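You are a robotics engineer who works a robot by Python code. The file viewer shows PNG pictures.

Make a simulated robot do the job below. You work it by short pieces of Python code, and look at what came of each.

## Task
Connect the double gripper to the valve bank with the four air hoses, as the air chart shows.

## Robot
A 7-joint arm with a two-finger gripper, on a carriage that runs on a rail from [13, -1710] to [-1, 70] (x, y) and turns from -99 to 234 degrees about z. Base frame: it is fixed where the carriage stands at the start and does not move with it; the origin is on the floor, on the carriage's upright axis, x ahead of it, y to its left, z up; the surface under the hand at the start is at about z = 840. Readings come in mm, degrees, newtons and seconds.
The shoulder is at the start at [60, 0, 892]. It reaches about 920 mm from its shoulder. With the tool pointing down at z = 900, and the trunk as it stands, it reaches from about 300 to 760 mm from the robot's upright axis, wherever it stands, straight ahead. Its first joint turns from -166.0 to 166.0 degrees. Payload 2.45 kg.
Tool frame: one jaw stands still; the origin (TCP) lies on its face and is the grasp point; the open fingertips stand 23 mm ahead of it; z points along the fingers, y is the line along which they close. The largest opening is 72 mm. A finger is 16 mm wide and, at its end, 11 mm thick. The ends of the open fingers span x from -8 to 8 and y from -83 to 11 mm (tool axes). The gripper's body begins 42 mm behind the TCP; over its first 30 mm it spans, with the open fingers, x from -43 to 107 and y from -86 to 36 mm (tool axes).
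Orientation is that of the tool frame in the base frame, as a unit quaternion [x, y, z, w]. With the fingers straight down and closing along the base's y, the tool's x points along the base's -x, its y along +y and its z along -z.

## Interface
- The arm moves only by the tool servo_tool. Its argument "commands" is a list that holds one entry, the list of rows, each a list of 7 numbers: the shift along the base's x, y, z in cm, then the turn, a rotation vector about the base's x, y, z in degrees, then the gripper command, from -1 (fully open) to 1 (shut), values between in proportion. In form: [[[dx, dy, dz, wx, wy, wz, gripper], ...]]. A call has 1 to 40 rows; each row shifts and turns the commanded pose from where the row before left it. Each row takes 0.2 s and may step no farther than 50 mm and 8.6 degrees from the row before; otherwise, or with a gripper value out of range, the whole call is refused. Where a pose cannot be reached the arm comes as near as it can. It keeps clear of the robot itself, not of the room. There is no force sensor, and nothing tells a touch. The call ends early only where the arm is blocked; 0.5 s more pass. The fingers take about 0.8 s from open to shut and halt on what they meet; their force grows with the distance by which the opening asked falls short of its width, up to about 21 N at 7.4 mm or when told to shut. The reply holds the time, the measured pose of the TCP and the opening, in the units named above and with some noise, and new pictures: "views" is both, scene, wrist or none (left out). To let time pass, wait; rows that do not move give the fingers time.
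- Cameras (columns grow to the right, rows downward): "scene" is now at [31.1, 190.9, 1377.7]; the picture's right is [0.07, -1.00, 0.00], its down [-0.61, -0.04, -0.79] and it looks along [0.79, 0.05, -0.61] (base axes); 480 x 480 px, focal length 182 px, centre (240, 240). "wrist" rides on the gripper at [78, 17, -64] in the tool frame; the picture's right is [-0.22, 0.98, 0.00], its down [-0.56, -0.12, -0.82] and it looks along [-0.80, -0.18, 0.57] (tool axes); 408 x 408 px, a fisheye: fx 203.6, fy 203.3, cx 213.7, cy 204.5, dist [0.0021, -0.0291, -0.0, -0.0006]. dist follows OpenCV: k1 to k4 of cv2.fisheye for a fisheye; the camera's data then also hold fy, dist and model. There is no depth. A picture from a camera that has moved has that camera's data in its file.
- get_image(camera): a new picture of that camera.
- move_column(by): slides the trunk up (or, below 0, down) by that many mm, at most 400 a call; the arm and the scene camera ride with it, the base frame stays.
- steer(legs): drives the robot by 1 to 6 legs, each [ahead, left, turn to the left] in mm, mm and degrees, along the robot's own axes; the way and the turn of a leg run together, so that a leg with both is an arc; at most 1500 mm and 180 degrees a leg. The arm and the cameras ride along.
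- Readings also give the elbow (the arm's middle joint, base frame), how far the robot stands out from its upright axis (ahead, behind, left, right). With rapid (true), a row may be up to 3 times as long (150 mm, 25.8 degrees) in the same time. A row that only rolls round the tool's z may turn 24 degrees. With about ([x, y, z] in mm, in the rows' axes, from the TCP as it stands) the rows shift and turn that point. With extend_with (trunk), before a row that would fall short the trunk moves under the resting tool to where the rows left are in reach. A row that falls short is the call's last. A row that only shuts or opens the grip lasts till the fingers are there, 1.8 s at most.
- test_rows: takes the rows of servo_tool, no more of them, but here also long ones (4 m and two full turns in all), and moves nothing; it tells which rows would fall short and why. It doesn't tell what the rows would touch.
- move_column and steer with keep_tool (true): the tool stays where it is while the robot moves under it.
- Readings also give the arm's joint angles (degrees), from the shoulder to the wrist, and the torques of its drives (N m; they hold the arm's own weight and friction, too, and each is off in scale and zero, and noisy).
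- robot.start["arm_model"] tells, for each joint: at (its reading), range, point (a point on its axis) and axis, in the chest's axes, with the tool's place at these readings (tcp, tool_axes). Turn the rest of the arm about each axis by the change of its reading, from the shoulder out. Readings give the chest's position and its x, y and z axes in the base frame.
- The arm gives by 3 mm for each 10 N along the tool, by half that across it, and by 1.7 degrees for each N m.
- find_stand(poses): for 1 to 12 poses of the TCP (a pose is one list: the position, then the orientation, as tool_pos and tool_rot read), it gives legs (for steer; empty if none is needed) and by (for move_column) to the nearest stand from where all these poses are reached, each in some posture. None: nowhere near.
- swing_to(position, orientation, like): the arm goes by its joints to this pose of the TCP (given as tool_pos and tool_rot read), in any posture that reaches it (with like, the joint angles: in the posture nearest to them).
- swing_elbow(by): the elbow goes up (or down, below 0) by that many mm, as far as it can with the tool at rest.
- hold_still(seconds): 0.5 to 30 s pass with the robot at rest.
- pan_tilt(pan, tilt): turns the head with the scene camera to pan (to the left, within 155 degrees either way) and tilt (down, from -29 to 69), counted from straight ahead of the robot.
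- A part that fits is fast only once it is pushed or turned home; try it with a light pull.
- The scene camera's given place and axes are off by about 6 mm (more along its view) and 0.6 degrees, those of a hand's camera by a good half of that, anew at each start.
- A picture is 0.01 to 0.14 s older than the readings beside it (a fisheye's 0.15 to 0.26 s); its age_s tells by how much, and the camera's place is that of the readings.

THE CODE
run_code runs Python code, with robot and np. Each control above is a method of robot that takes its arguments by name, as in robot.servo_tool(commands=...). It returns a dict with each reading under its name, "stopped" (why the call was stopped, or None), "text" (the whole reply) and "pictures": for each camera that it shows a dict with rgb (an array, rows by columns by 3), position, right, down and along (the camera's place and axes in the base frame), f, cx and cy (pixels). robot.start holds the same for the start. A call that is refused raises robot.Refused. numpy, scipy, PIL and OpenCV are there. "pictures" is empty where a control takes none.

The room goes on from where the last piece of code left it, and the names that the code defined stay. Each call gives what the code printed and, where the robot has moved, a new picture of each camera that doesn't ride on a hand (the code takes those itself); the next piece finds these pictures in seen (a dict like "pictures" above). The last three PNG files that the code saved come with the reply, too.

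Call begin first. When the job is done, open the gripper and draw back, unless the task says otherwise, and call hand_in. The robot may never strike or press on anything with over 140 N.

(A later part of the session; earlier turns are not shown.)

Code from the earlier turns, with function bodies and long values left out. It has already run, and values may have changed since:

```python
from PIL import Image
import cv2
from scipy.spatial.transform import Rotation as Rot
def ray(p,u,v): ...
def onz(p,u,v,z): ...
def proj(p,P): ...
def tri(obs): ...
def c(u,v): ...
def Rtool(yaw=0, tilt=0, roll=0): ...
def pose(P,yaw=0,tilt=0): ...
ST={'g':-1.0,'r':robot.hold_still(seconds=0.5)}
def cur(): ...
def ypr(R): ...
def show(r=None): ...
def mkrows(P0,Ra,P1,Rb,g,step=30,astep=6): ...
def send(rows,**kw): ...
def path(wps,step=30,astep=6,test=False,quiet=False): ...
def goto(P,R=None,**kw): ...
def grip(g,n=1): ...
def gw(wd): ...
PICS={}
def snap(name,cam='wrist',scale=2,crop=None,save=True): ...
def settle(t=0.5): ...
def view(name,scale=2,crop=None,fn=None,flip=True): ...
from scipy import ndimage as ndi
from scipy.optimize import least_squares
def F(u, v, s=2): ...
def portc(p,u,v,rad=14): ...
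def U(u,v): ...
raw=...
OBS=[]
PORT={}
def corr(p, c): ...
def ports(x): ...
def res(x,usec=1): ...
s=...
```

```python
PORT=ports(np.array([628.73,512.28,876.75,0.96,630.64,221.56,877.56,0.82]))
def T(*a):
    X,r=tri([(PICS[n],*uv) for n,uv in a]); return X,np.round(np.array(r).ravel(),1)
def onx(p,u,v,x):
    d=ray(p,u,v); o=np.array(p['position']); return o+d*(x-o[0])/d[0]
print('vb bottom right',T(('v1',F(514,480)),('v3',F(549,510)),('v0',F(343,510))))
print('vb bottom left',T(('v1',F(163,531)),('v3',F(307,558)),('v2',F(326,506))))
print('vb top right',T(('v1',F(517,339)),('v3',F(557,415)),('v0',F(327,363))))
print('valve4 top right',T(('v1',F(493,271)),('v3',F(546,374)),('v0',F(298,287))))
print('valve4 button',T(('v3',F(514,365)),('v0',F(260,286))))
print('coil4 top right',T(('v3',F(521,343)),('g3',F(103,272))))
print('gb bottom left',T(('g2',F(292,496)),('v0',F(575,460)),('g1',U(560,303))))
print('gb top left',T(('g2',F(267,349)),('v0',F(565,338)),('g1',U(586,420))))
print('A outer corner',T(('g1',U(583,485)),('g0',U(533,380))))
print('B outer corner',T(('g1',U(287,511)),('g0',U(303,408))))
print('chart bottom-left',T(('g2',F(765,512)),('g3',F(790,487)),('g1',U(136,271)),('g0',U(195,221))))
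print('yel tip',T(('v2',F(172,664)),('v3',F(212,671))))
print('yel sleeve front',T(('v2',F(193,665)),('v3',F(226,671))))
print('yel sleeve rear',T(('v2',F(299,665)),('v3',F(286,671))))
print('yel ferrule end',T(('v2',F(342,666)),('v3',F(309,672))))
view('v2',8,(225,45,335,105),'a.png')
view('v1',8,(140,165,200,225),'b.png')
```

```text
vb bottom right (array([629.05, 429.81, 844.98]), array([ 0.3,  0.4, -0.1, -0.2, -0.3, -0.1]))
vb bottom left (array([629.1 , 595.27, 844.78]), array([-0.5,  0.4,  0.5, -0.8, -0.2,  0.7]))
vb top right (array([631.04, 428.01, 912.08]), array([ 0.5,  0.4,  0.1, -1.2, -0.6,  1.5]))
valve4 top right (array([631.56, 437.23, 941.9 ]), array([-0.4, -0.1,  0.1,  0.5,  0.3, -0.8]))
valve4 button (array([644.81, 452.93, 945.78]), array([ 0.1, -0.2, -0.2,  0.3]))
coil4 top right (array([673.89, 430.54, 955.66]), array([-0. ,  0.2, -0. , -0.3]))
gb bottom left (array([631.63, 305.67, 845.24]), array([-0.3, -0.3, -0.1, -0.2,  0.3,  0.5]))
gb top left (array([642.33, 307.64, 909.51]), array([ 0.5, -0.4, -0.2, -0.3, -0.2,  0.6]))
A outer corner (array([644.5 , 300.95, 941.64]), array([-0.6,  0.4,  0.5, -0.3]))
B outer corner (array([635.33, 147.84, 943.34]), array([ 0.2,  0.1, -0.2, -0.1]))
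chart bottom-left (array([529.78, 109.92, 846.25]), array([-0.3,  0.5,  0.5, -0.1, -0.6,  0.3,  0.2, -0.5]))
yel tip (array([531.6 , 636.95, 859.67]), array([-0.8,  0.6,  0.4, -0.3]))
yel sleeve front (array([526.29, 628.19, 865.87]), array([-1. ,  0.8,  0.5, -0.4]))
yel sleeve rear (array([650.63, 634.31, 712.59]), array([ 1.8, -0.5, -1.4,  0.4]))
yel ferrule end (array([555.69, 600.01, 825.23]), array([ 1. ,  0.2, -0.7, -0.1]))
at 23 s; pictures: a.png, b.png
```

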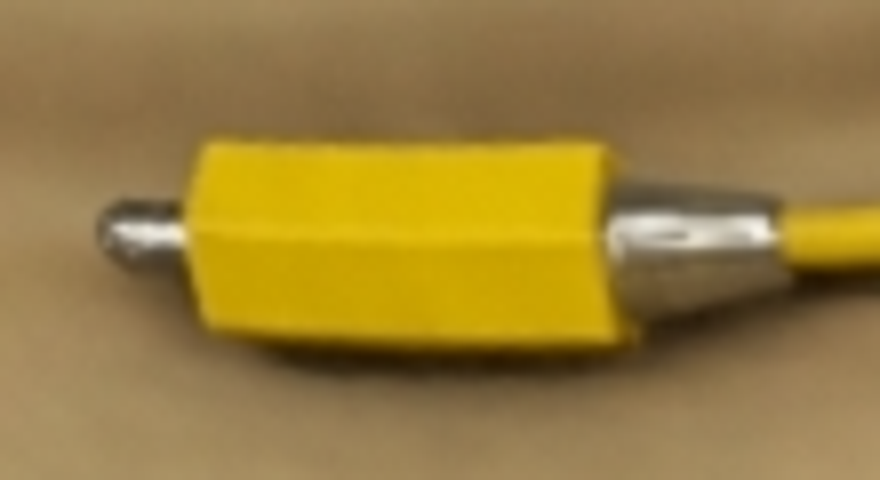

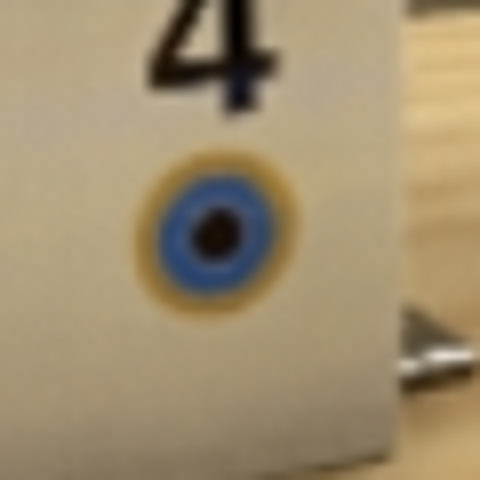

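```python
views=[('c0',[560,470,930],(35,15,0)),('c1',[560,520,930],(-40,15,0)),('c2',[560,480,920],(0,20,-40)),('c3',[560,440,930],(0,20,30)),('c4',[560,480,940],(0,-5,0)),('c5',[570,470,980],(0,40,0)),('c6',[570,290,930],(0,25,-40)),('c7',[580,220,905],(0,25,-40)),('c8',[570,330,930],(-35,20,0))]
print(Rtool(0,20,-40).apply([0,0,-1]))
P,R=cur(); 
path([(P,Rtool(*a)) for n,P,a in views],test=True)
```

```text
[-0.34  0.6   0.72]
every row is in reach
at 23 s; pictures: scene
```

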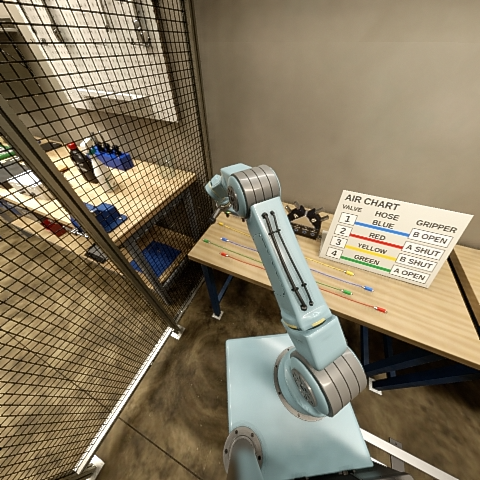

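```python
for n,P,a in views:
    goto(P,Rtool(*a),quiet=True); settle(); show(); snap(n,save=False)
def sheet(names,fn='sheet.png',cols=3,s=1.2,marks=None):
    W=int(408*s); rows=(len(names)+cols-1)//cols; out=Image.new('RGB',(W*cols,W*rows))
    for i,n in enumerate(names):
        a=cv2.resize(PICS[n]['rgb'],(W,W),interpolation=cv2.INTER_CUBIC).copy()
        if marks is not None:
            for u,v in proj(PICS[n],marks): cv2.circle(a,(int((u+.5)*s),int((v+.5)*s)),1,(255,0,0),-1)
        out.paste(Image.fromarray(a).rotate(180),((i%cols)*W,(i//cols)*W))
    out.save(fn)
sheet([v[0] for v in views],marks=list(PORT.values()))
```

```text
t 25.5 pos [558.6, 470.4, 930.8] yaw/tilt/roll [34.93 15.22  0.52] w 72.0 stop None 
   q [2.9, 46.9, 16.2, 86.6, -31.2, 39.5, 7.1] tq [-0.56, -23.11, 3.13, -9.39, -0.08, -0.16, -0.03] elb [336.1, 249.6, 1293.9]
t 29.1 pos [560.8, 521.2, 929.1] yaw/tilt/roll [-40.19  15.1   -0.47] w 72.0 stop None 
   q [-20.6, 56.7, -12.9, 64.3, -23.8, 68.4, 66.9] tq [-0.23, -25.75, -2.62, -9.59, -0.18, 0.14, -0.06] elb [288.2, 365.4, 1234.4]
t 32.1 pos [559.1, 477.9, 921.3] yaw/tilt/roll [  0.49  19.67 -39.73] w 72.0 stop None 
   q [-27.1, 62.5, -19.1, 63.2, -50.6, 84.3, 25.5] tq [0.04, -25.04, -4.36, -9.51, -0.49, 0.26, -0.02] elb [270.3, 405.0, 1195.7]
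t 35.5 pos [561.2, 440.4, 929.9] yaw/tilt/roll [ 0.12 19.81 29.64] w 72.0 stop None 
   q [15.8, 44.1, 23.9, 102.9, -15.7, 4.3, 44.9] tq [-0.61, -20.83, 5.18, -8.44, 0.0, -0.4, -0.04] elb [348.2, 183.7, 1312.6]
t 38.0 pos [558.7, 479.9, 939.1] yaw/tilt/roll [-0.46 -5.16 -0.02] w 72.0 stop None 
   q [1.1, 54.7, 16.3, 66.7, -32.5, 75.7, 22.8] tq [-0.23, -25.21, 3.5, -9.54, 0.05, 0.22, 0.03] elb [359.9, 274.3, 1250.5]
t 40.6 pos [569.2, 471.8, 980.6] yaw/tilt/roll [ 0.22 39.99 -0.08] w 72.0 stop None 
   q [-24.0, 41.9, -15.8, 94.5, -55.7, 24.8, 80.6] tq [-0.58, -21.03, -3.07, -9.12, -0.18, 0.12, -0.14] elb [237.8, 327.5, 1319.5]
t 43.1 pos [571.8, 289.9, 929.9] yaw/tilt/roll [ -0.24  25.15 -39.72] w 72.0 stop None 
   q [-18.3, 47.4, -20.6, 99.2, -61.0, 51.3, 48.6] tq [-0.77, -20.91, -4.69, -7.88, -0.41, 0.51, -0.16] elb [278.0, 326.1, 1288.2]
t 44.6 pos [579.6, 219.8, 904.9] yaw/tilt/roll [  0.23  25.27 -40.22] w 72.0 stop None 
   q [-14.7, 48.4, -24.2, 106.0, -66.4, 39.9, 57.8] tq [-0.91, -20.36, -5.19, -7.0, -0.25, 0.74, -0.12] elb [300.3, 312.4, 1281.6]
t 47.5 pos [569.1, 327.5, 928.7] yaw/tilt/roll [-34.97  19.9    0.11] w 72.0 stop None 
   q [-5.5, 41.7, -7.7, 97.8, -33.2, 39.6, 72.8] tq [-0.14, -20.45, -1.15, -8.51, -0.15, 0.1, -0.09] elb [296.7, 262.5, 1321.2]
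at 47 s; pictures: scene, sheet.png
```

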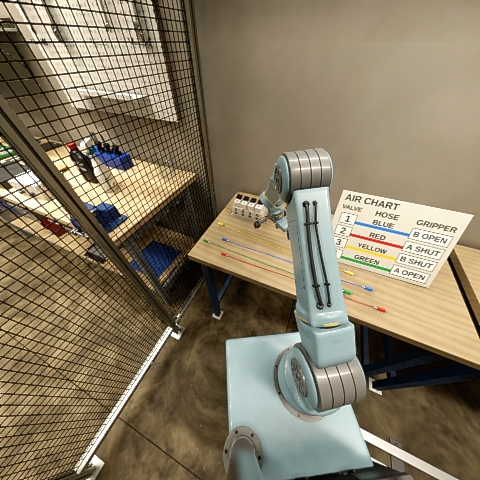

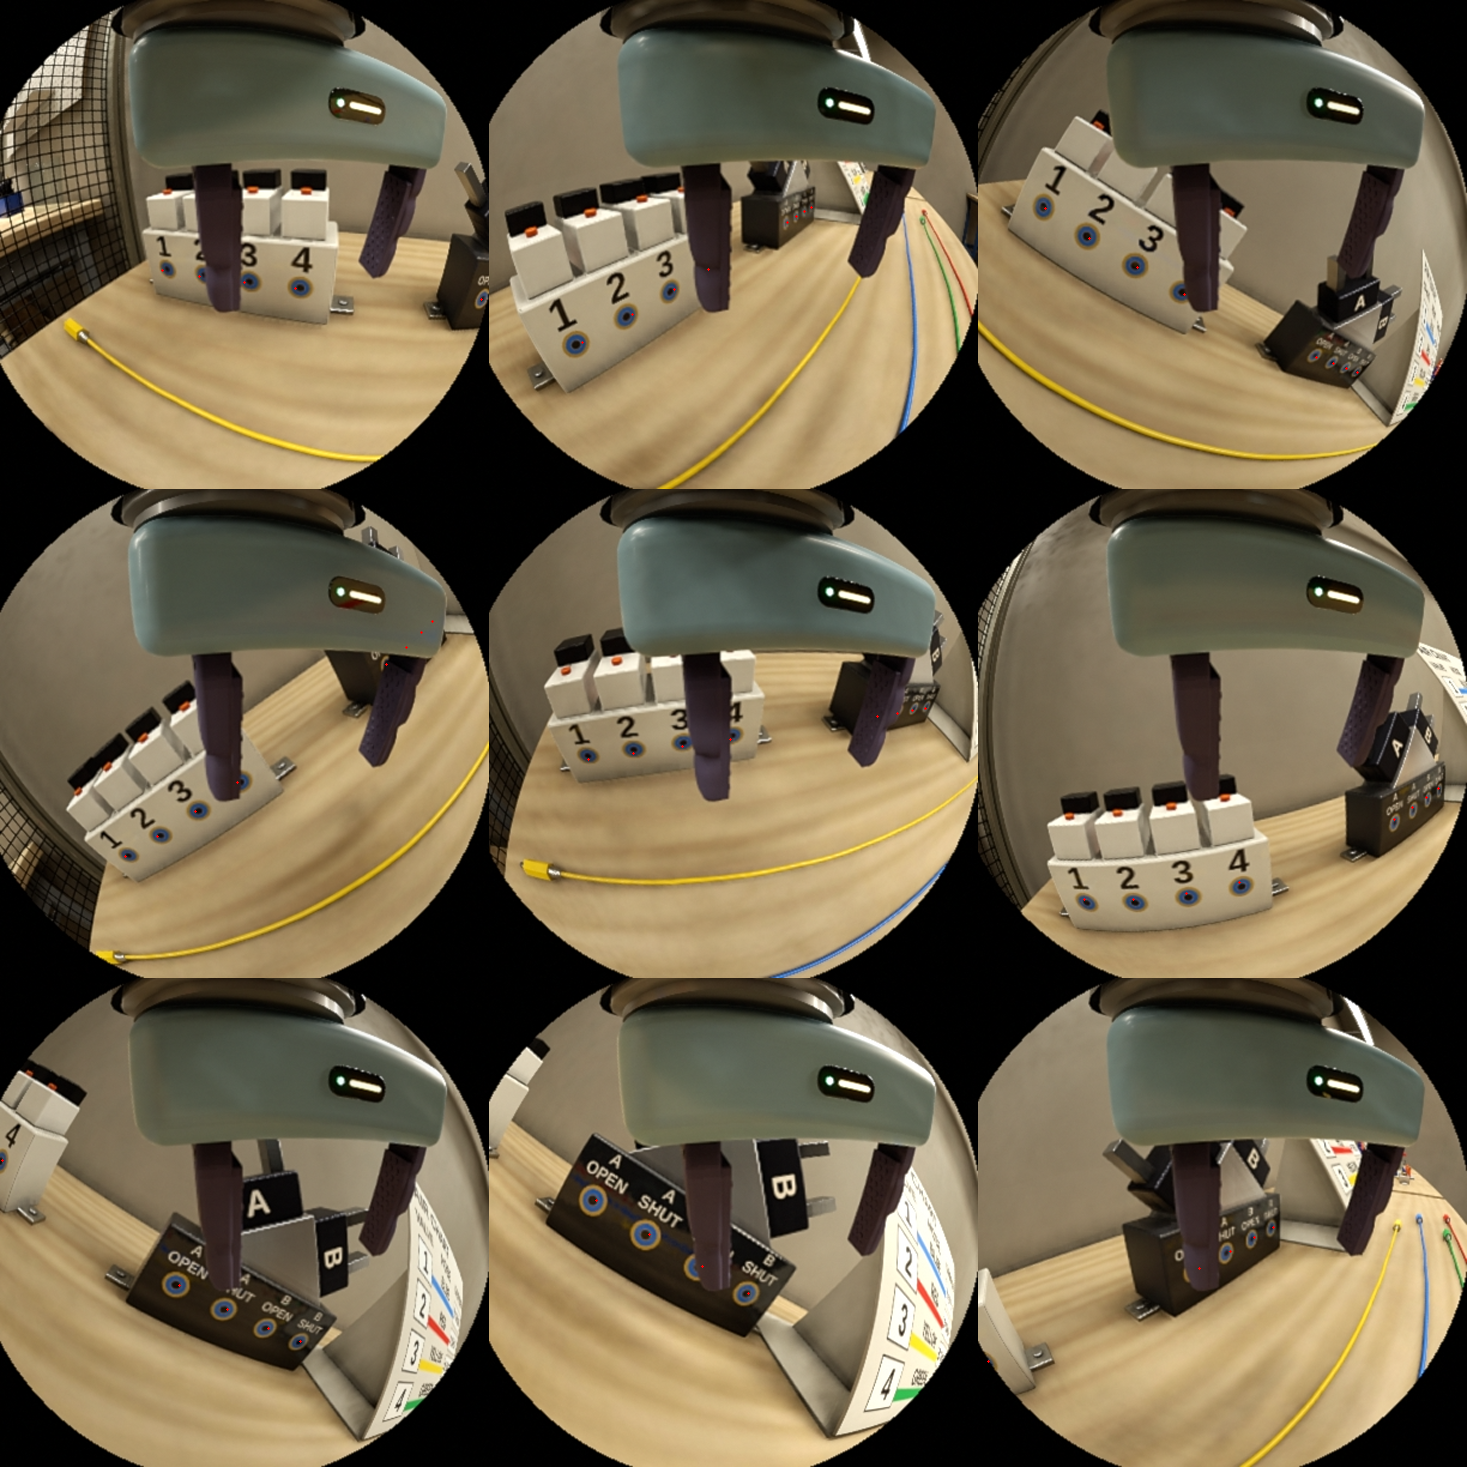

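```python
vis={'c0':'V1 V4','c1':'V1 V2 V3','c2':'V1 V2 V3 AO','c3':'V1 V2 V3','c4':'V1 V2','c5':'V1 V2 V3 V4 AO','c6':'AO AS BO BS','c7':'AO AS BS','c8':'AS BO BS'}
OBS=[o for o in OBS if o[0][0]!='c']
for n,ks in vis.items():
    for k in ks.split():
        u,v=proj(PICS[n],PORT[k])[0]
        d=np.linalg.norm(PORT[k]-PICS[n]['position'])
        OBS.append((n,k,*portc(PICS[n],u,v,int(1300/d)+3)))
names=sorted({o[0] for o in OBS})
def res2(x):
    P=ports(x); c=x[8:14]; e=x[14:].reshape(-1,6); r=[]
    Q={n:corr(PICS[n],c+e[i]) for i,n in enumerate(names)}
    for n,k,u,v in OBS: r+=list((proj(Q[n],P[k])[0]-[u,v])/0.15)
    return np.r_[r,x[8:11]/3,x[11:14]/0.35,(e[:,:3]/0.4).ravel(),(e[:,3:]/0.08).ravel()]
s=least_squares(res2,np.r_[629,511,876,0,629,222,877,0,np.zeros(6+6*len(names))],loss='soft_l1')
print(s.x[:14],'\n',np.sqrt(np.diag(np.linalg.inv(s.jac.T@s.jac)))[:14], np.sqrt(np.mean(s.fun[:2*len(OBS)]**2))*.15)
for n,e in zip(names,s.x[14:].reshape(-1,6)): print(n,e)
print(np.mean([Rot.from_quat(PICS[n]['tool_rot']).inv().apply(PICS[n]['position']-PICS[n]['tool_pos']) for n in names],0),np.std([Rot.from_quat(PICS[n]['tool_rot']).inv().apply(PICS[n]['position']-PICS[n]['tool_pos']) for n in names],0))
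print(np.array([(Rot.from_quat(PICS[n]['tool_rot']).inv()*Rot.from_matrix(np.stack([PICS[n]['right'],PICS[n]['down'],PICS[n]['along']],1))).as_euler('xyz',degrees=True) for n in names]))
```

```text
[635.75 513.76 873.3    0.33 637.79 223.86 873.04   0.19   2.26  -0.49   7.12   0.42   0.15   0.08] 
 [0.55 0.41 0.47 0.15 0.64 0.43 0.51 0.16 0.54 0.54 0.54 0.12 0.12 0.07] 0.1760947989481584
c0 [-0.4  -0.   -0.19  0.   -0.04  0.  ]
c1 [-0.07 -0.02 -0.23  0.01  0.   -0.  ]
c2 [-0.27 -0.32 -0.03  0.05 -0.02  0.04]
c3 [-0.03 -0.16 -0.14  0.03  0.01 -0.  ]
c4 [ 0.06  0.04  0.13 -0.01 -0.01  0.  ]
c5 [ 0.38  0.3   0.13 -0.09 -0.03 -0.12]
c6 [ 0.13  0.05 -0.1   0.01  0.01  0.01]
c7 [ 0.43 -0.06  0.54  0.    0.02 -0.  ]
c8 [-0.68 -0.38  0.13  0.15 -0.03  0.02]
g0 [ 0.15  0.39 -0.   -0.08  0.03 -0.  ]
g1 [ 0.59  0.19  0.04 -0.02  0.06  0.06]
g2 [-0.02 -0.28  0.07  0.03  0.    0.  ]
g3 [ 1.28 -0.21 -0.35  0.04  0.11  0.05]
v0 [-0.89 -0.37  0.26  0.02 -0.07 -0.1 ]
v1 [-0.31  0.43 -0.48 -0.04 -0.02 -0.01]
v2 [-0.02  0.14  0.25 -0.01  0.02  0.  ]
v3 [ 0.02  0.32  0.02 -0.05  0.   -0.  ]
[ 78.15  16.27 -63.26] [0.91 1.03 1.04]
[[-54.96  -0.08 102.56]
 [-54.99   0.15 102.61]
 [-54.99   0.03 102.56]
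 [-55.    -0.02 102.53]
 [-55.05   0.05 102.51]
 [-55.07   0.12 102.45]
 [-55.02  -0.04 102.53]
 [-55.01  -0.04 102.65]
 [-54.95  -0.07 102.48]
 [-55.01   0.09 102.62]
 [-55.11   0.04 102.67]
 [-54.98   0.09 102.76]
 [-55.09  -0.04 102.52]
 [-55.07   0.09 102.63]
 [-54.95   0.04 102.62]
 [-55.08  -0.01 102.76]
 [-55.11   0.11 102.51]]
at 47 s; pictures: none, as the robot has not moved
```

```python
CC=s.x[8:14].copy(); PORT=ports(s.x); print(PORT)
RTC=Rot.from_euler('xyz',[-55.02,0.04,102.6],degrees=True); PTC=np.array([78.1,16.6,-63.6])
def fixp(p):
    q=corr(p,CC)
    Rc=Rot.from_matrix(np.stack([p['right'],p['down'],p['along']],1))
    q['R']=Rc*RTC.inv(); q['P']=p['position']-q['R'].apply(PTC); return q
RAW=dict(PICS)
for n in RAW: PICS[n]=fixp(RAW[n])
def snap(name,save=True,scale=2,crop=None):
    r=robot.get_image(camera='wrist'); p=dict(r['pictures']['wrist']); p['tool_pos']=np.array(ST['r']['tool_pos']); p['tool_rot']=np.array(ST['r']['tool_rot'])
    RAW[name]=p; PICS[name]=fixp(p)
    if save: view(name,scale,crop)
    return PICS[name]
M=RTC.as_matrix(); TC0=dict(RAW['v0']); TC0.update(position=PTC,right=M[:,0],down=M[:,1],along=M[:,2]); TC=corr(TC0,CC)
print(TC['position'])
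def overlay(name,box,S,sets,fn='a.png'):
    # box in raw px; sets: list of (uv array, colour)
    a=PICS[name]['rgb'][box[1]:box[3],box[0]:box[2]]
    a=cv2.resize(a,None,fx=S,fy=S,interpolation=cv2.INTER_CUBIC).copy()
    for uv,col in sets:
        for u,v in uv: cv2.circle(a,(int(round((u-box[0]+.5)*S-.5)),int(round((v-box[1]+.5)*S-.5))),2,col,-1)
    Image.fromarray(a).rotate(180).save(fn)
pts=[[x,y,23] for x in(-8,8) for y in (0,11,-72,-83)]+[[0,0,0]]
overlay('v0',(70,130,270,290),6,[(proj(TC,pts),(0,255,0)),(proj(TC0,pts),(255,0,0))])
```

```text
{'V1': array([635.41, 573.76, 873.3 ]), 'V2': array([635.64, 533.76, 873.3 ]), 'V3': array([635.87, 493.76, 873.3 ]), 'V4': array([636.1 , 453.76, 873.3 ]), 'AO': array([637.59, 283.86, 873.04]), 'AS': array([637.73, 243.86, 873.04]), 'BO': array([637.86, 203.86, 873.04]), 'BS': array([638.  , 163.86, 873.04])}
[ 72.19  17.6  -59.12]
at 47 s; pictures: a.png
```

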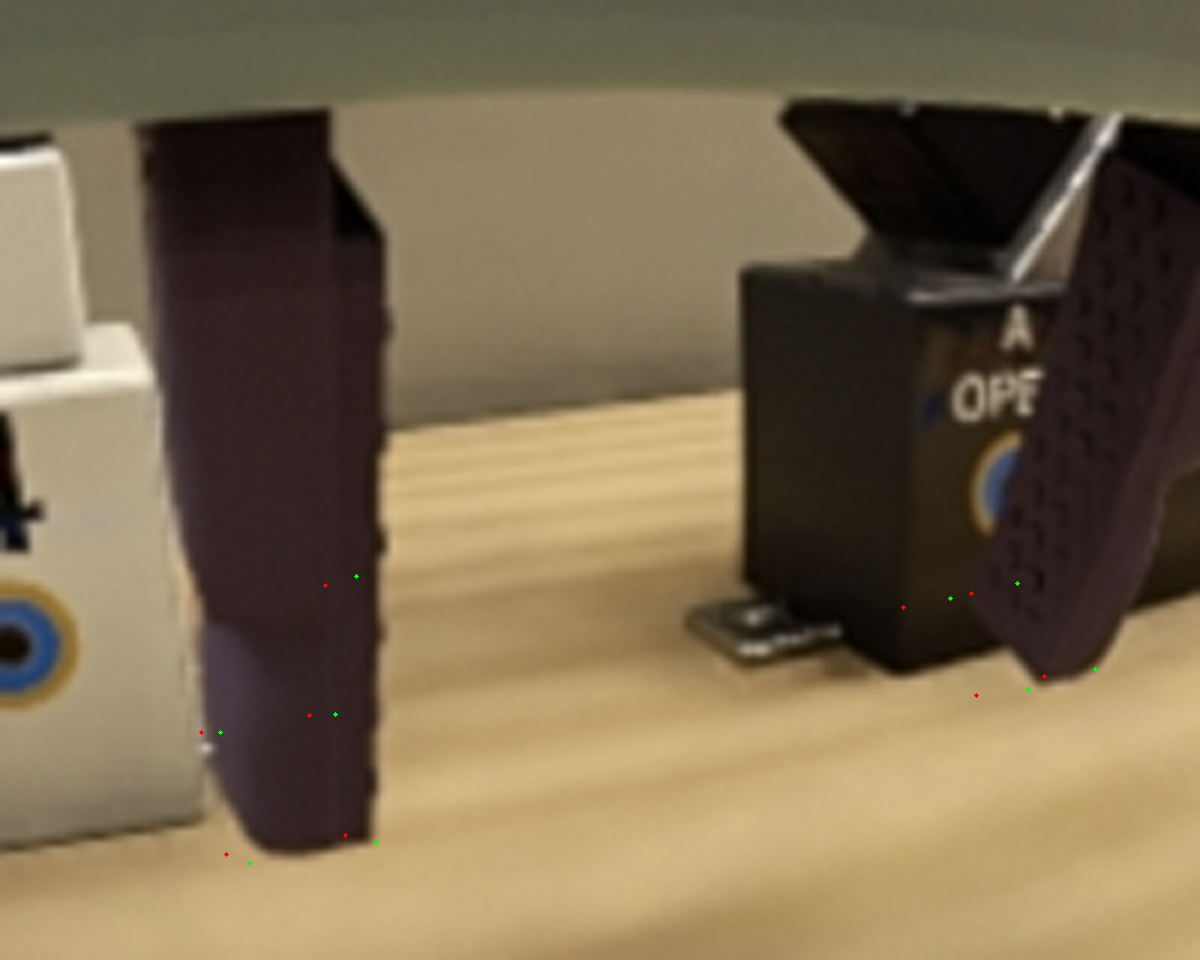

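```python
print('vb bottom right',T(('v1',F(514,480)),('v3',F(549,510)),('v0',F(343,510))))
print('vb bottom left',T(('v1',F(163,531)),('v3',F(307,558)),('v2',F(326,506))))
print('valve4 top right',T(('v1',F(493,271)),('v3',F(546,374)),('v0',F(298,287))))
print('valve4 button',T(('v3',F(514,365)),('v0',F(260,286))))
print('gb bottom left',T(('g2',F(292,496)),('v0',F(575,460)),('g1',U(560,303))))
print('chart bottom-left',T(('g2',F(765,512)),('g3',F(790,487)),('g1',U(136,271)),('g0',U(195,221))))
def ortho(name,c,half,z,S=6,fn=None,grid=10,yaw=0):
    # top view: up=+x, left=+y
    n=int(2*half*S); a=(np.arange(n)+.5)/S-half
    X=c[0]-a[:,None]+0*a[None,:]; Y=c[1]-a[None,:]+0*a[:,None]
    uv=proj(PICS[name],np.stack([X.ravel(),Y.ravel(),np.full(n*n,z)],1)).astype(np.float32)
    im=cv2.remap(PICS[name]['rgb'],uv[:,0].reshape(n,n),uv[:,1].reshape(n,n),cv2.INTER_CUBIC)
    out=im.copy()
    if grid:
        for g in np.arange(np.ceil((c[0]-half)/grid)*grid,c[0]+half,grid):
            r=int((c[0]+half-g)*S); cv2.line(out,(0,r),(n,r),(0,0,0),1); cv2.putText(out,str(int(g)),(2,r-2),0,0.4,(0,0,0),1)
        for g in np.arange(np.ceil((c[1]-half)/grid)*grid,c[1]+half,grid):
            r=int((c[1]+half-g)*S); cv2.line(out,(r,0),(r,n),(0,0,0),1); cv2.putText(out,str(int(g)),(r+2,12),0,0.4,(0,0,0),1)
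        out=cv2.addWeighted(out,.5,im,.5,0)
    if fn: Image.fromarray(out).save(fn)
    return out
print(onz(PICS['v2'],*F(246,665),849),onz(PICS['v3'],*F(256,671),849))
path([([540,450,950],Rtool(0,25)),([540,600,930],Rtool(90,25))]); settle(); snap('p0')
```

```text
vb bottom right (array([635.83, 431.63, 841.24]), array([ 0.4,  0.2, -0.1,  0.1, -0.2, -0.4]))
vb bottom left (array([635.16, 597.1 , 841.69]), array([-0.4,  0.1,  0.4, -0.5, -0.1,  0.6]))
valve4 top right (array([638.59, 438.84, 938.29]), array([-0.4, -0.2, -0.1,  0.9,  0.5, -1.2]))
valve4 button (array([651.94, 454.55, 942.08]), array([ 0. ,  0.1, -0.1, -0.1]))
gb bottom left (array([638.11, 307.54, 841.33]), array([-0.1, -0.3, -0.2, -0.5,  0.2,  0.8]))
chart bottom-left (array([536.11, 111.94, 842.47]), array([-0.3,  0.2,  0.4, -0.3, -0.5,  0.3,  0.2, -0.1]))
[544.15 623.15 849.  ] [543.81 621.58 849.  ]
t 52.2 pos [539.1, 601.1, 931.4] yaw/tilt/roll [90.08 24.83 -0.02] w 72.0 stop None 
   q [10.1, 64.5, 49.2, 67.1, -48.8, 52.9, -43.1] tq [-0.06, -25.61, 9.29, -8.02, 0.01, -0.29, -0.07] elb [396.7, 249.3, 1194.0]
at 53 s; pictures: scene, p0.png
```

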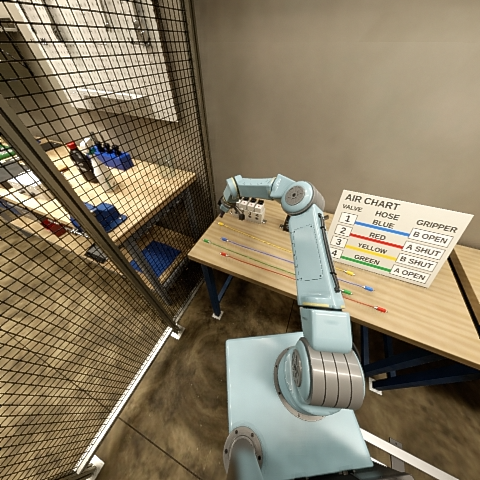

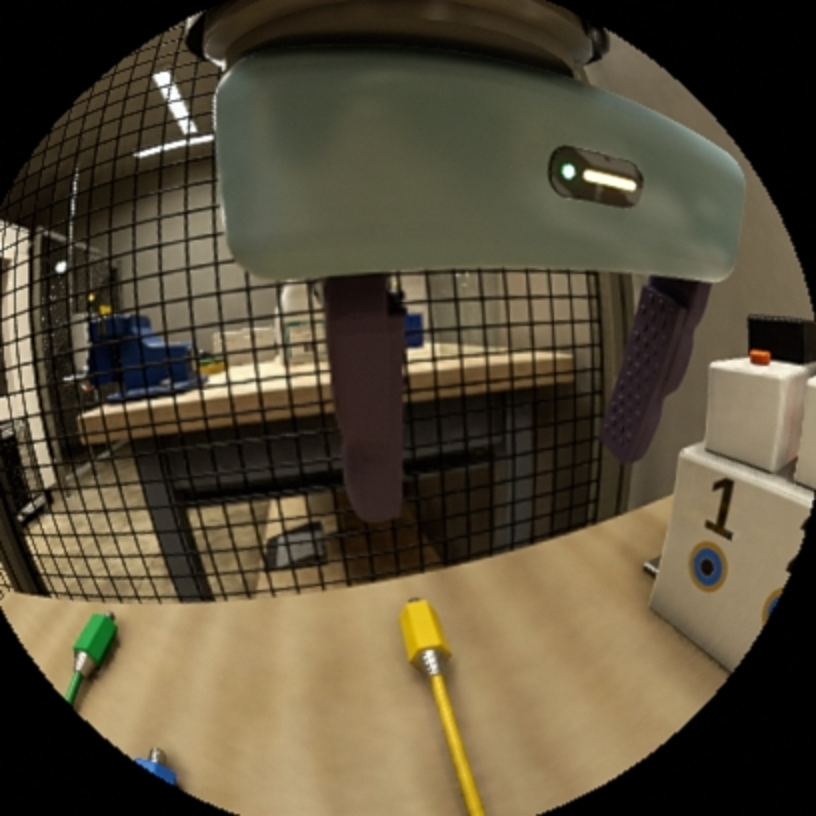

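```python
ZT=841.4
goto([555,625,895],Rtool(20,15)); settle(); snap('p1',save=False)
goto([535,605,885],Rtool(85,15)); settle(); snap('p2',save=False); show()
ims=[ortho(n,(544,620),40,ZT+8,S=6) for n in('v2','p0','p1','p2')]
Image.fromarray(np.vstack([np.hstack(ims[:2]),np.hstack(ims[2:])])).save('a.png')
sheet(['p1','p2'],cols=2,s=2)
```

```text
t 55.5 pos [557.3, 625.3, 893.7] yaw/tilt/roll [19.99 15.06  0.03] w 72.0 stop None 
   q [-11.2, 65.5, 19.1, 52.5, -47.3, 62.0, 26.5] tq [-0.17, -27.63, 3.43, -9.51, -0.03, -0.15, -0.04] elb [335.7, 356.2, 1176.7]
t 58.5 pos [534.0, 605.8, 886.0] yaw/tilt/roll [85.34 14.72  0.03] w 72.0 stop None 
   q [2.6, 66.8, 40.4, 61.8, -51.0, 59.3, -38.4] tq [0.03, -25.84, 8.3, -8.55, 0.06, -0.17, -0.03] elb [382.0, 290.8, 1173.7]
t 59.0 pos [534.2, 605.6, 885.9] yaw/tilt/roll [85.1  14.63 -0.02] w 72.0 stop None 
   q [2.6, 66.8, 40.4, 61.9, -51.0, 59.3, -38.3] tq [-0.22, -26.61, 8.29, -8.05, -0.02, -0.32, 0.05] elb [382.0, 290.8, 1173.7]
at 59 s; pictures: scene, a.png, sheet.png
```

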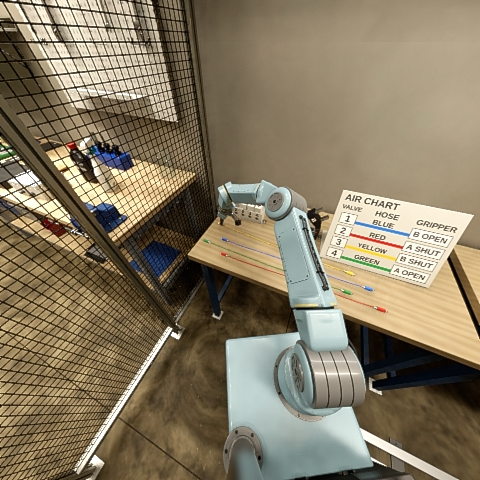

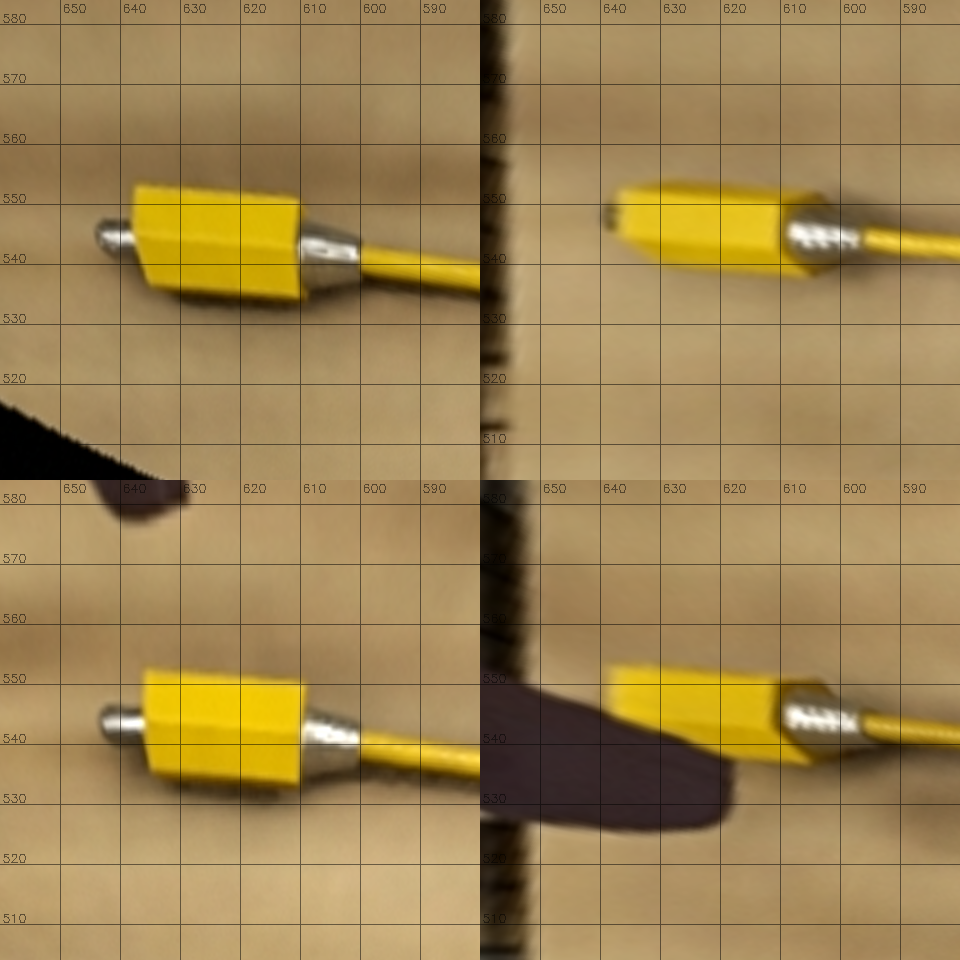

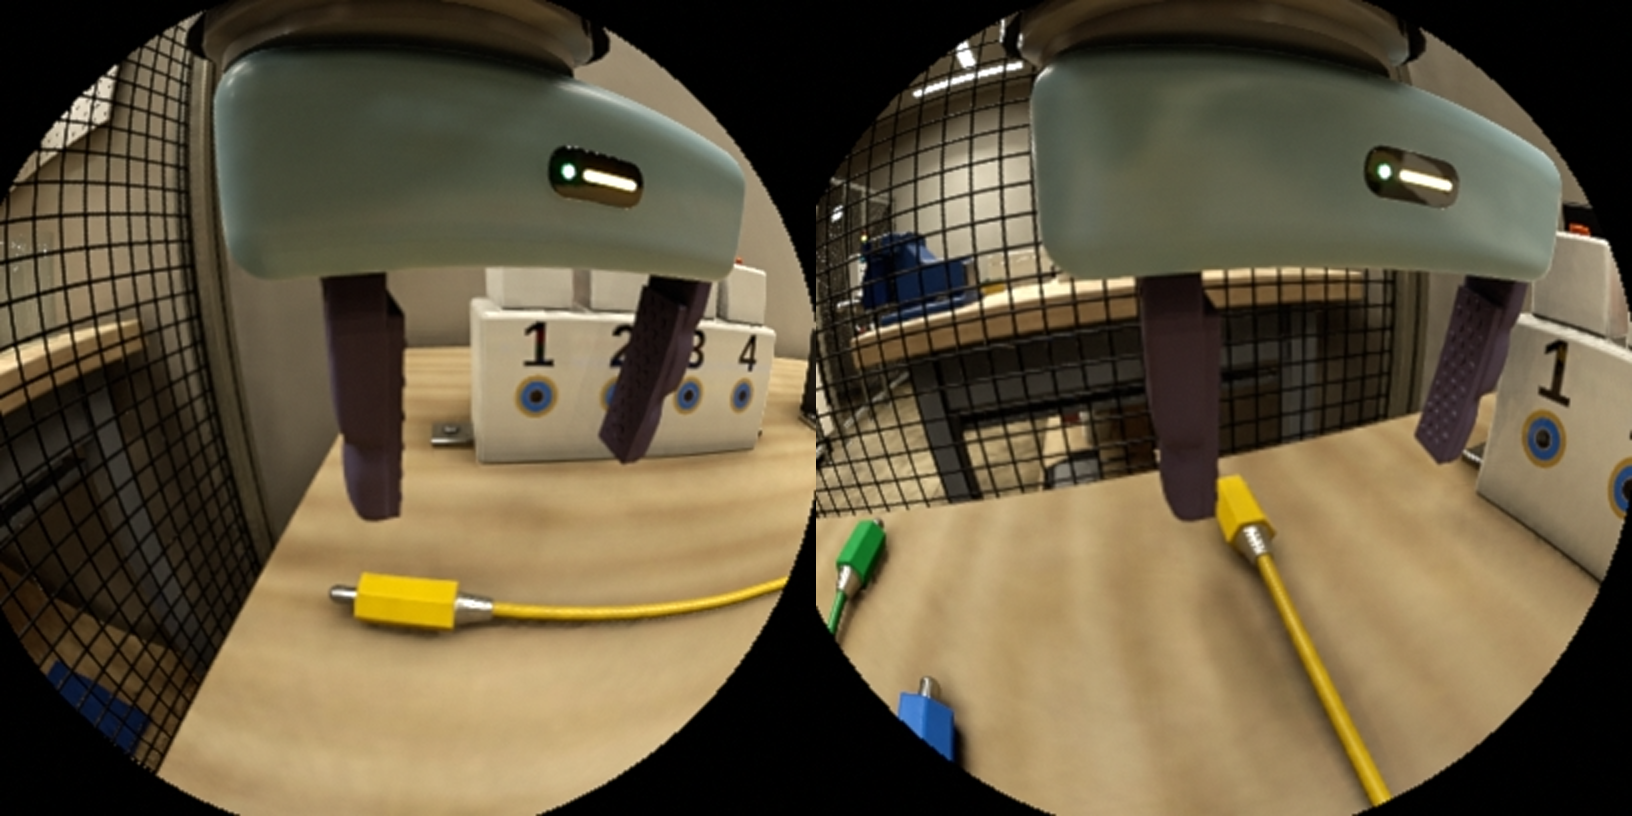

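```python
from scipy.spatial import ConvexHull
DIM=dict(L=26.,r=7.2,stem=9.,fer=10.)
def score(rgb,col):
    a=rgb.astype(np.float32); R,G,B=a[...,0],a[...,1],a[...,2]
    if col=='y': return (np.minimum(R,G*1.2)-B)/(R+12)-0.66
    if col=='b': return (B-R)/(B+R+20)-0.16
    if col=='g': return (G-np.maximum(R,B))/(G+15)-0.17
    if col=='r': return (R-G)/(R+15)-0.50
def plugR(x): return Rot.from_euler('ZYX',[x[3],-x[4],x[5]],degrees=True)  # yaw, pitch(up +), roll; x axis = stem
def hexpts(x,L=None,r=None,n=3):
    L=L or DIM['L']; r=r or DIM['r']; t=np.radians(np.arange(6)*60)
    P=np.array([[s,r*np.cos(a),r*np.sin(a)] for s in np.linspace(-L/2,L/2,n) for a in t])
    return plugR(x).apply(P)+x[:3]
def ring(x,s,r,n=16):
    t=np.linspace(0,2*np.pi,n,endpoint=False); return plugR(x).apply(np.stack([np.full(n,s),r*np.cos(t),r*np.sin(t)],1))+x[:3]
def sdist(uv,pts):
    e=ConvexHull(uv).equations; return (pts@e[:,:2].T+e[:,2]).max(1)
def fingermask(rgb):
    a=rgb.astype(np.float32); R,G,B=a[...,0],a[...,1],a[...,2]
    return (R<135)&(B>G-3)&(R>G+2)&(R<B*1.45+6)&(B<R*1.35)
def edgepts(p,col,x,tol,excl=None):
    uv=proj(p,hexpts(x)); lo=np.maximum(np.floor(uv.min(0)-tol-4).astype(int),0); hi=np.minimum(np.ceil(uv.max(0)+tol+4).astype(int),408)
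    sub=p['rgb'][lo[1]:hi[1],lo[0]:hi[0]]; S=4
    up=cv2.resize(sub,None,fx=S,fy=S,interpolation=cv2.INTER_CUBIC)
    m=(score(up,col)>0).astype(np.uint8)
    m=cv2.morphologyEx(m,cv2.MORPH_OPEN,np.ones((3,3),np.uint8))
    cs,_=cv2.findContours(m,cv2.RETR_EXTERNAL,cv2.CHAIN_APPROX_NONE)
    if not cs: return np.zeros((0,2))
    c=np.vstack([k[:,0] for k in cs if len(k)>30] or [np.zeros((0,2),int)])[::2]
    fm=cv2.morphologyEx(fingermask(up).astype(np.uint8),cv2.MORPH_OPEN,np.ones((9,9),np.uint8)); fd=ndi.distance_transform_edt(fm==0) if fm.any() else np.full(fm.shape,99.)
    ok=fd[c[:,1],c[:,0]]>2.5*S
    pts=(c+.5)/S-.5+lo; 
    ok&=np.abs(sdist(uv,pts))<tol
    L=DIM['L']
    camax=(p['position']-x[:3])@plugR(x).apply([1,0,0])
    ok&=sdist(proj(p,np.vstack([ring(x,-L/2,5.2),ring(x,-L/2-10,3),ring(x,-L/2-25,3)])),pts)>1.0
    if camax>L/2: ok&=sdist(proj(p,np.vstack([ring(x,L/2,2.6),ring(x,L/2+9,2.6)])),pts)>1.0
    if excl is not None: ok&=~excl(pts)
    return pts[ok]
def fitplug(ps,col,x0,sig,dims=False,tols=(6,3,1.5),xp=None,excl=None,bias=0.0):
    x=np.array(x0,float); xp=np.array(x0 if xp is None else xp,float); sig=np.array(sig,float)
    for tol in tols:
        E=[edgepts(p,col,x,tol,excl) for p in ps]
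        def f(y):
            L,r=(y[6],y[7]) if dims else (None,None)
            o=[(sdist(proj(p,hexpts(y,L,r)),e)-bias)/0.35/2 for p,e in zip(ps,E) if len(e)]
            return np.concatenate(o+[(y[:6]-xp)/sig])
        y0=np.r_[x,DIM['L'],DIM['r']] if dims else x
        s=least_squares(f,y0,loss='soft_l1',f_scale=1.0,diff_step=None,x_scale=1.0); x=s.x[:6]
    n=sum(map(len,E)); sd=np.sqrt(np.diag(np.linalg.pinv(s.jac.T@s.jac)))
    print('fit',s.x,'n',[len(e) for e in E],'rms',round(float(np.sqrt(np.mean(s.fun[:n]**2))*.7),2),'sd',sd)
    return s.x,E
def drawplug(p,x,E=None,S=8,half=32,extra=None):
    c=proj(p,x[:3])[0]; lo=np.clip(np.round(c-half).astype(int),0,408-2*half)
    a=cv2.resize(p['rgb'][lo[1]:lo[1]+2*half,lo[0]:lo[0]+2*half],None,fx=S,fy=S,interpolation=cv2.INTER_CUBIC).copy()
    tp=lambda uv:np.round((uv-lo+.5)*S-.5).astype(np.int32)
    h=tp(proj(p,hexpts(x,n=2)))
    for k in range(6):
        for i,j in((k,(k+1)%6),(6+k,6+(k+1)%6),(k,k+6)): cv2.line(a,tuple(map(int,h[i])),tuple(map(int,h[j])),(255,0,255),1)
    L=DIM['L']
    for s_,r_ in((L/2+DIM['stem'],.4),(L/2+DIM['stem']-2,2.4),(-L/2-DIM['fer'],2.8),(-L/2,5)):
        cv2.polylines(a,[tp(proj(p,ring(x,s_,r_)))],True,(0,255,255),1)
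    if E is not None:
        for q in tp(E): cv2.circle(a,tuple(map(int,q)),1,(0,0,0),-1)
    if extra is not None:
        for q in tp(proj(p,extra)): cv2.drawMarker(a,tuple(map(int,q)),(255,255,255),cv2.MARKER_CROSS,12,1)
    return a[::-1,::-1]
def tile(ims,fn='a.png',cols=2):
    ims=list(ims)
    while len(ims)%cols: ims.append(np.zeros_like(ims[0]))
    Image.fromarray(np.vstack([np.hstack(ims[i:i+cols]) for i in range(0,len(ims),cols)])).save(fn)
ps=[PICS[n] for n in('v2','p0','p1','p2')]
y,E=fitplug(ps,'y',[544,622,848,85,0,0],[5,5,5,10,5,5],dims=True)
DIM['L'],DIM['r']=y[6],y[7]
tile([drawplug(p,y[:6],e,half=45,S=6) for p,e in zip(ps,E)])
```

```text
fit [547.24 623.34 843.33  84.59  -1.01   8.2   26.14   7.38] n [213, 133, 230, 125] rms 0.49 sd [0.06 0.09 0.09 0.33 0.5  0.72 0.18 0.03]
at 59 s; pictures: a.png
```

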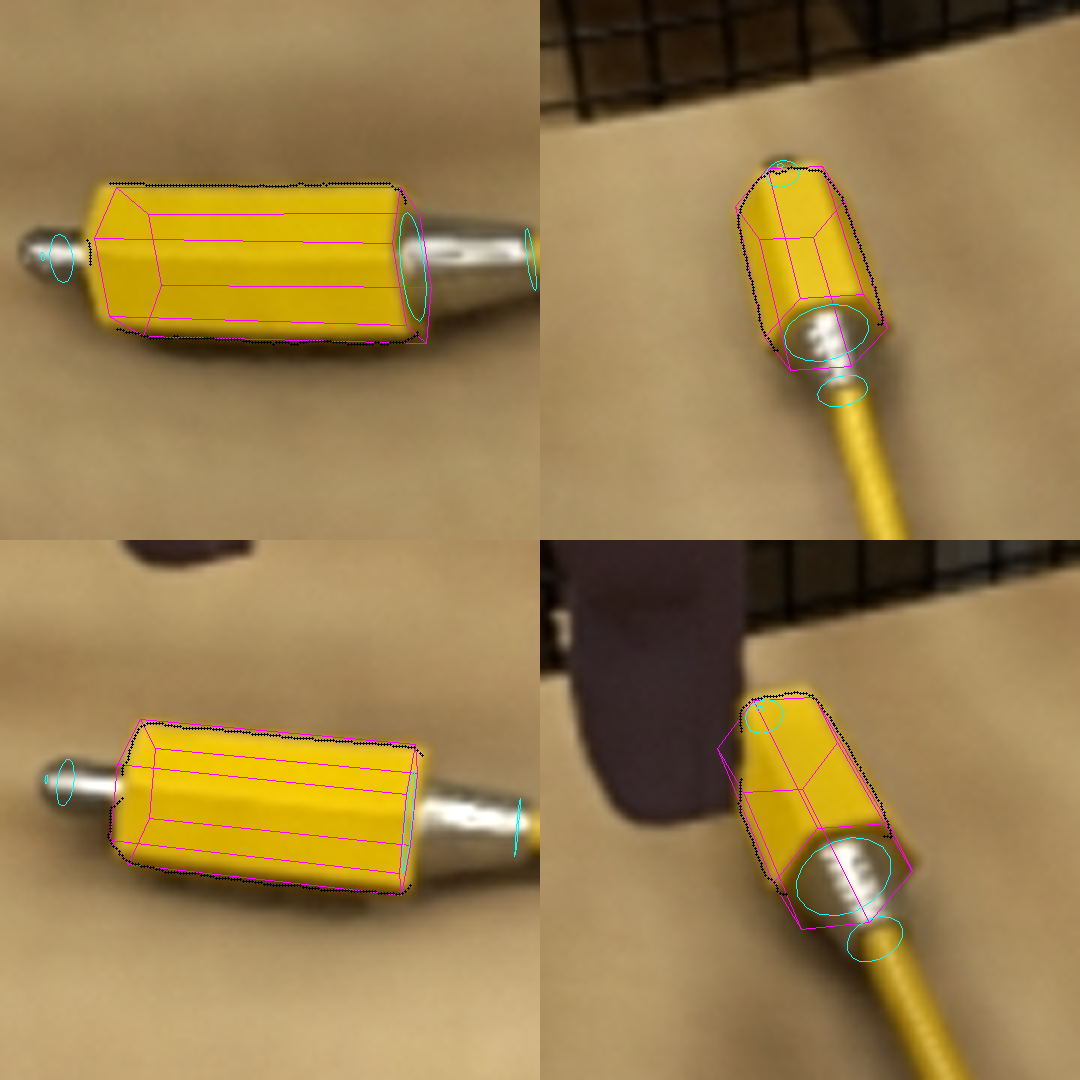

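```python
for n,ks in {'p0':'V1','p1':'V1 V3 V4','p2':'V1','v2':'V2 V3'}.items():
    for k in ks.split():
        u,v=proj(PICS[n],PORT[k])[0]; d=np.linalg.norm(PORT[k]-PICS[n]['position'])
        m=portc(PICS[n],u,v,int(1300/d)+5); print(n,k,np.array([u,v]),np.array(m)-[u,v],d, 'cam',PICS[n]['position'],'P-toolpos',PICS[n]['P']-PICS[n]['tool_pos'])
print(T(('v2',F(342,666)),('p1',F(493,608)),('p0',F(436,675)),('p2',F(1264-816,557))))
print(T(('v2',F(172,664)),('p1',F(331,594))))
print('green',T(('p0',F(80,673)),('p2',F(843-816,594))))
print('bank corner',T(('p1',F(478,462)),('p0',F(651,606)),('p2',F(1478-816,491)),('v1',F(163,531)),('v3',F(307,558)),('v2',F(326,506))))
view('p1',5,(20,160,200,230),'b.png')
```

```text
p0 V1 [ 54.94 124.44] [-1.41 -0.48] 153.49596922781456 cam [521.4  510.24 954.1 ] P-toolpos [-0.21 -0.44 -0.74]
p1 V1 [139.06 210.63] [ 0.19 -1.41] 179.65550996385653 cam [469.81 612.19 931.41] P-toolpos [-1.55 -0.39 -0.76]
p1 V3 [ 63.47 210.8 ] [-0.09 -1.09] 212.0803330797374 cam [469.81 612.19 931.41] P-toolpos [-1.55 -0.39 -0.76]
p1 V4 [ 36.72 210.67] [-0.03 -0.89] 236.91570312799416 cam [469.81 612.19 931.41] P-toolpos [-1.55 -0.39 -0.76]
p2 V1 [ 44.35 188.67] [-0.94 -0.78] 145.62731321225968 cam [508.98 522.01 923.76] P-toolpos [-0.52 -0.58 -1.07]
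v2 V2 [175.7  198.81] [ 0.12 -0.29] 178.08569556153134 cam [478.18 596.19 928.29] P-toolpos [-1.54  0.76  0.89]
v2 V3 [137.04 204.56] [-0.5  -0.13] 195.91169343370126 cam [478.18 596.19 928.29] P-toolpos [-1.54  0.76  0.89]
(array([545.14, 599.72, 844.26]), array([-0.4,  0.9,  1.2,  1.1,  0.4, -0.6,  0.8, -0.9]))
(array([544.58, 643.6 , 848.02]), array([-0.7, -1.1,  0.4,  1.1]))
green (array([407.44, 607.26, 844.66]), array([ 0.2,  0.2, -0.3, -0.3]))
bank corner (array([639.39, 597.76, 838.84]), array([-0.6,  1.1,  0.6,  0.4,  0.6, -0.2, -1.9, -0.2,  0.6, -0.4,  0.5, -0. ]))
at 59 s; pictures: b.png
```

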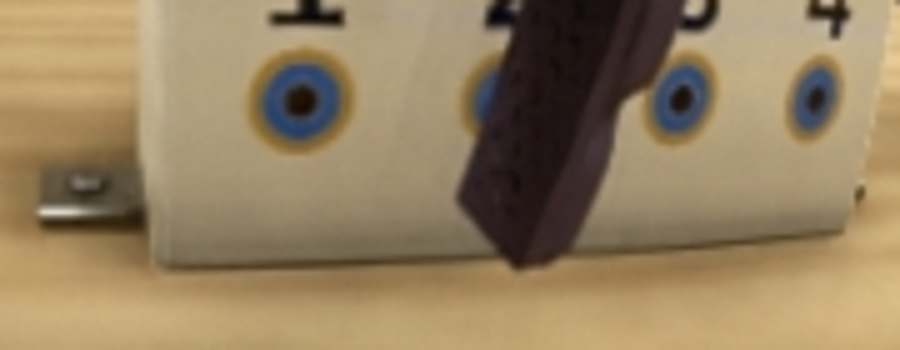

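```python
for n,ks in {'p0':'V1','p1':'V1 V3 V4','p2':'V1'}.items():
    for k in ks.split():
        u,v=proj(PICS[n],PORT[k])[0]; d=np.linalg.norm(PORT[k]-PICS[n]['position'])
        OBS.append((n,k,*portc(PICS[n],u,v,int(1300/d)+5)))
XT={'fer':[('v2',F(342,666)),('p1',F(493,608)),('p0',F(436,675)),('p2',F(1264-816,557)),('v3',F(309,672)),('v1',F(83,671))],
'bl':[('p1',F(478,462)),('p0',F(651,606)),('p2',F(1478-816,491)),('v1',F(163,531)),('v3',F(307,558)),('v2',F(322,506))],
'br':[('v1',F(514,480)),('v3',F(549,510)),('v0',F(343,510)),('p1',F(755,449))],
'ch':[('g2',F(765,512)),('g3',F(790,487)),('g1',U(136,271)),('g0',U(195,221))],
'gb':[('g2',F(292,496)),('v0',F(575,460)),('g1',U(560,303))]}
names=sorted({o[0] for o in OBS}); xk=list(XT)
def ports2(x,sp):
    o={}
    for j,nm in enumerate([['V1','V2','V3','V4'],['AO','AS','BO','BS']]):
        cx,cy,cz,a=x[4*j:4*j+4]; a=np.radians(a)
        for i,n in enumerate(nm):
            s=(1.5-i)*sp; o[n]=np.array([cx-s*np.sin(a),cy+s*np.cos(a),cz])
    return o
def res3(x):
    P=ports2(x,x[14]); c=x[8:14]; X=x[15:15+3*len(xk)].reshape(-1,3); e=x[15+3*len(xk):].reshape(-1,6); r=[]
    Q={n:corr(RAW[n],c+e[i]) for i,n in enumerate(names)}
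    for n,k,u,v in OBS: r+=list((proj(Q[n],P[k])[0]-[u,v])/0.15)
    for k,Xk in zip(xk,X):
        for n,uv in XT[k]: r+=list((proj(Q[n],Xk)[0]-uv)/0.5)
    return np.r_[r,x[8:11]/4,x[11:14]/0.35,(e[:,:3]/0.6).ravel(),(e[:,3:]/0.1).ravel()]
X0=np.concatenate([T(*XT[k])[0] for k in xk])
s=least_squares(res3,np.r_[636,513,873,0,638,223,873,0,CC,40,X0,np.zeros(6*len(names))],loss='soft_l1')
print(s.x[:15],'\n',np.sqrt(np.diag(np.linalg.inv(s.jac.T@s.jac)))[:15], np.sqrt(np.mean(s.fun[:2*len(OBS)]**2))*.15)
print(dict(zip(xk,s.x[15:30].reshape(-1,3))))
for n,e in zip(names,s.x[30:].reshape(-1,6)): print(n,e)
```

```text
[636.93 514.26 873.     0.43 639.12 224.01 872.8    0.33   2.72  -0.29   7.79   0.4    0.21   0.05  40.15] 
 [0.49 0.47 0.64 0.15 0.64 0.55 0.67 0.17 0.44 0.64 0.4  0.11 0.11 0.06 0.08] 0.12713183361718233
{'fer': array([544.53, 599.9 , 846.26]), 'bl': array([639.62, 598.93, 839.38]), 'br': array([636.81, 430.91, 840.97]), 'ch': array([538.05, 110.93, 841.09]), 'gb': array([637.31, 307.98, 842.16])}
c0 [-1.05  0.02 -0.36  0.   -0.05 -0.01]
c1 [ 0.22 -0.25 -1.04  0.03  0.03 -0.  ]
c2 [-0.37 -0.32 -0.1   0.03  0.01  0.08]
c3 [-0.28 -0.3  -0.3   0.05 -0.01 -0.01]
c4 [ 0.16  0.18  0.22 -0.02 -0.    0.  ]
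c5 [ 0.53  0.11  0.17 -0.05 -0.02 -0.19]
c6 [ 0.11  0.09 -0.11  0.    0.    0.01]
c7 [ 0.31 -0.13  0.7   0.01  0.01 -0.  ]
c8 [-0.54 -0.71  0.39  0.17 -0.    0.03]
g0 [ 0.07  0.48 -0.18 -0.07 -0.   -0.  ]
g1 [ 0.46  0.24 -0.08 -0.    0.03  0.05]
g2 [-0.15 -0.39  0.16  0.03  0.   -0.01]
g3 [ 1.4  -0.36  0.07  0.03  0.03  0.07]
p0 [ 0.25  0.31  0.11 -0.02  0.03 -0.02]
p1 [-0.17  0.81  0.25 -0.07  0.    0.05]
p2 [ 0.27  0.41 -0.18 -0.03 -0.    0.01]
v0 [-1.21 -0.54  0.26  0.02 -0.06 -0.1 ]
v1 [-0.34  0.16 -0.49 -0.04 -0.01 -0.03]
v2 [-0.14 -0.15  1.23  0.01  0.03 -0.01]
v3 [ 0.22  0.34 -0.35 -0.01 -0.01  0.01]
at 59 s; pictures: none, as the robot has not moved
```

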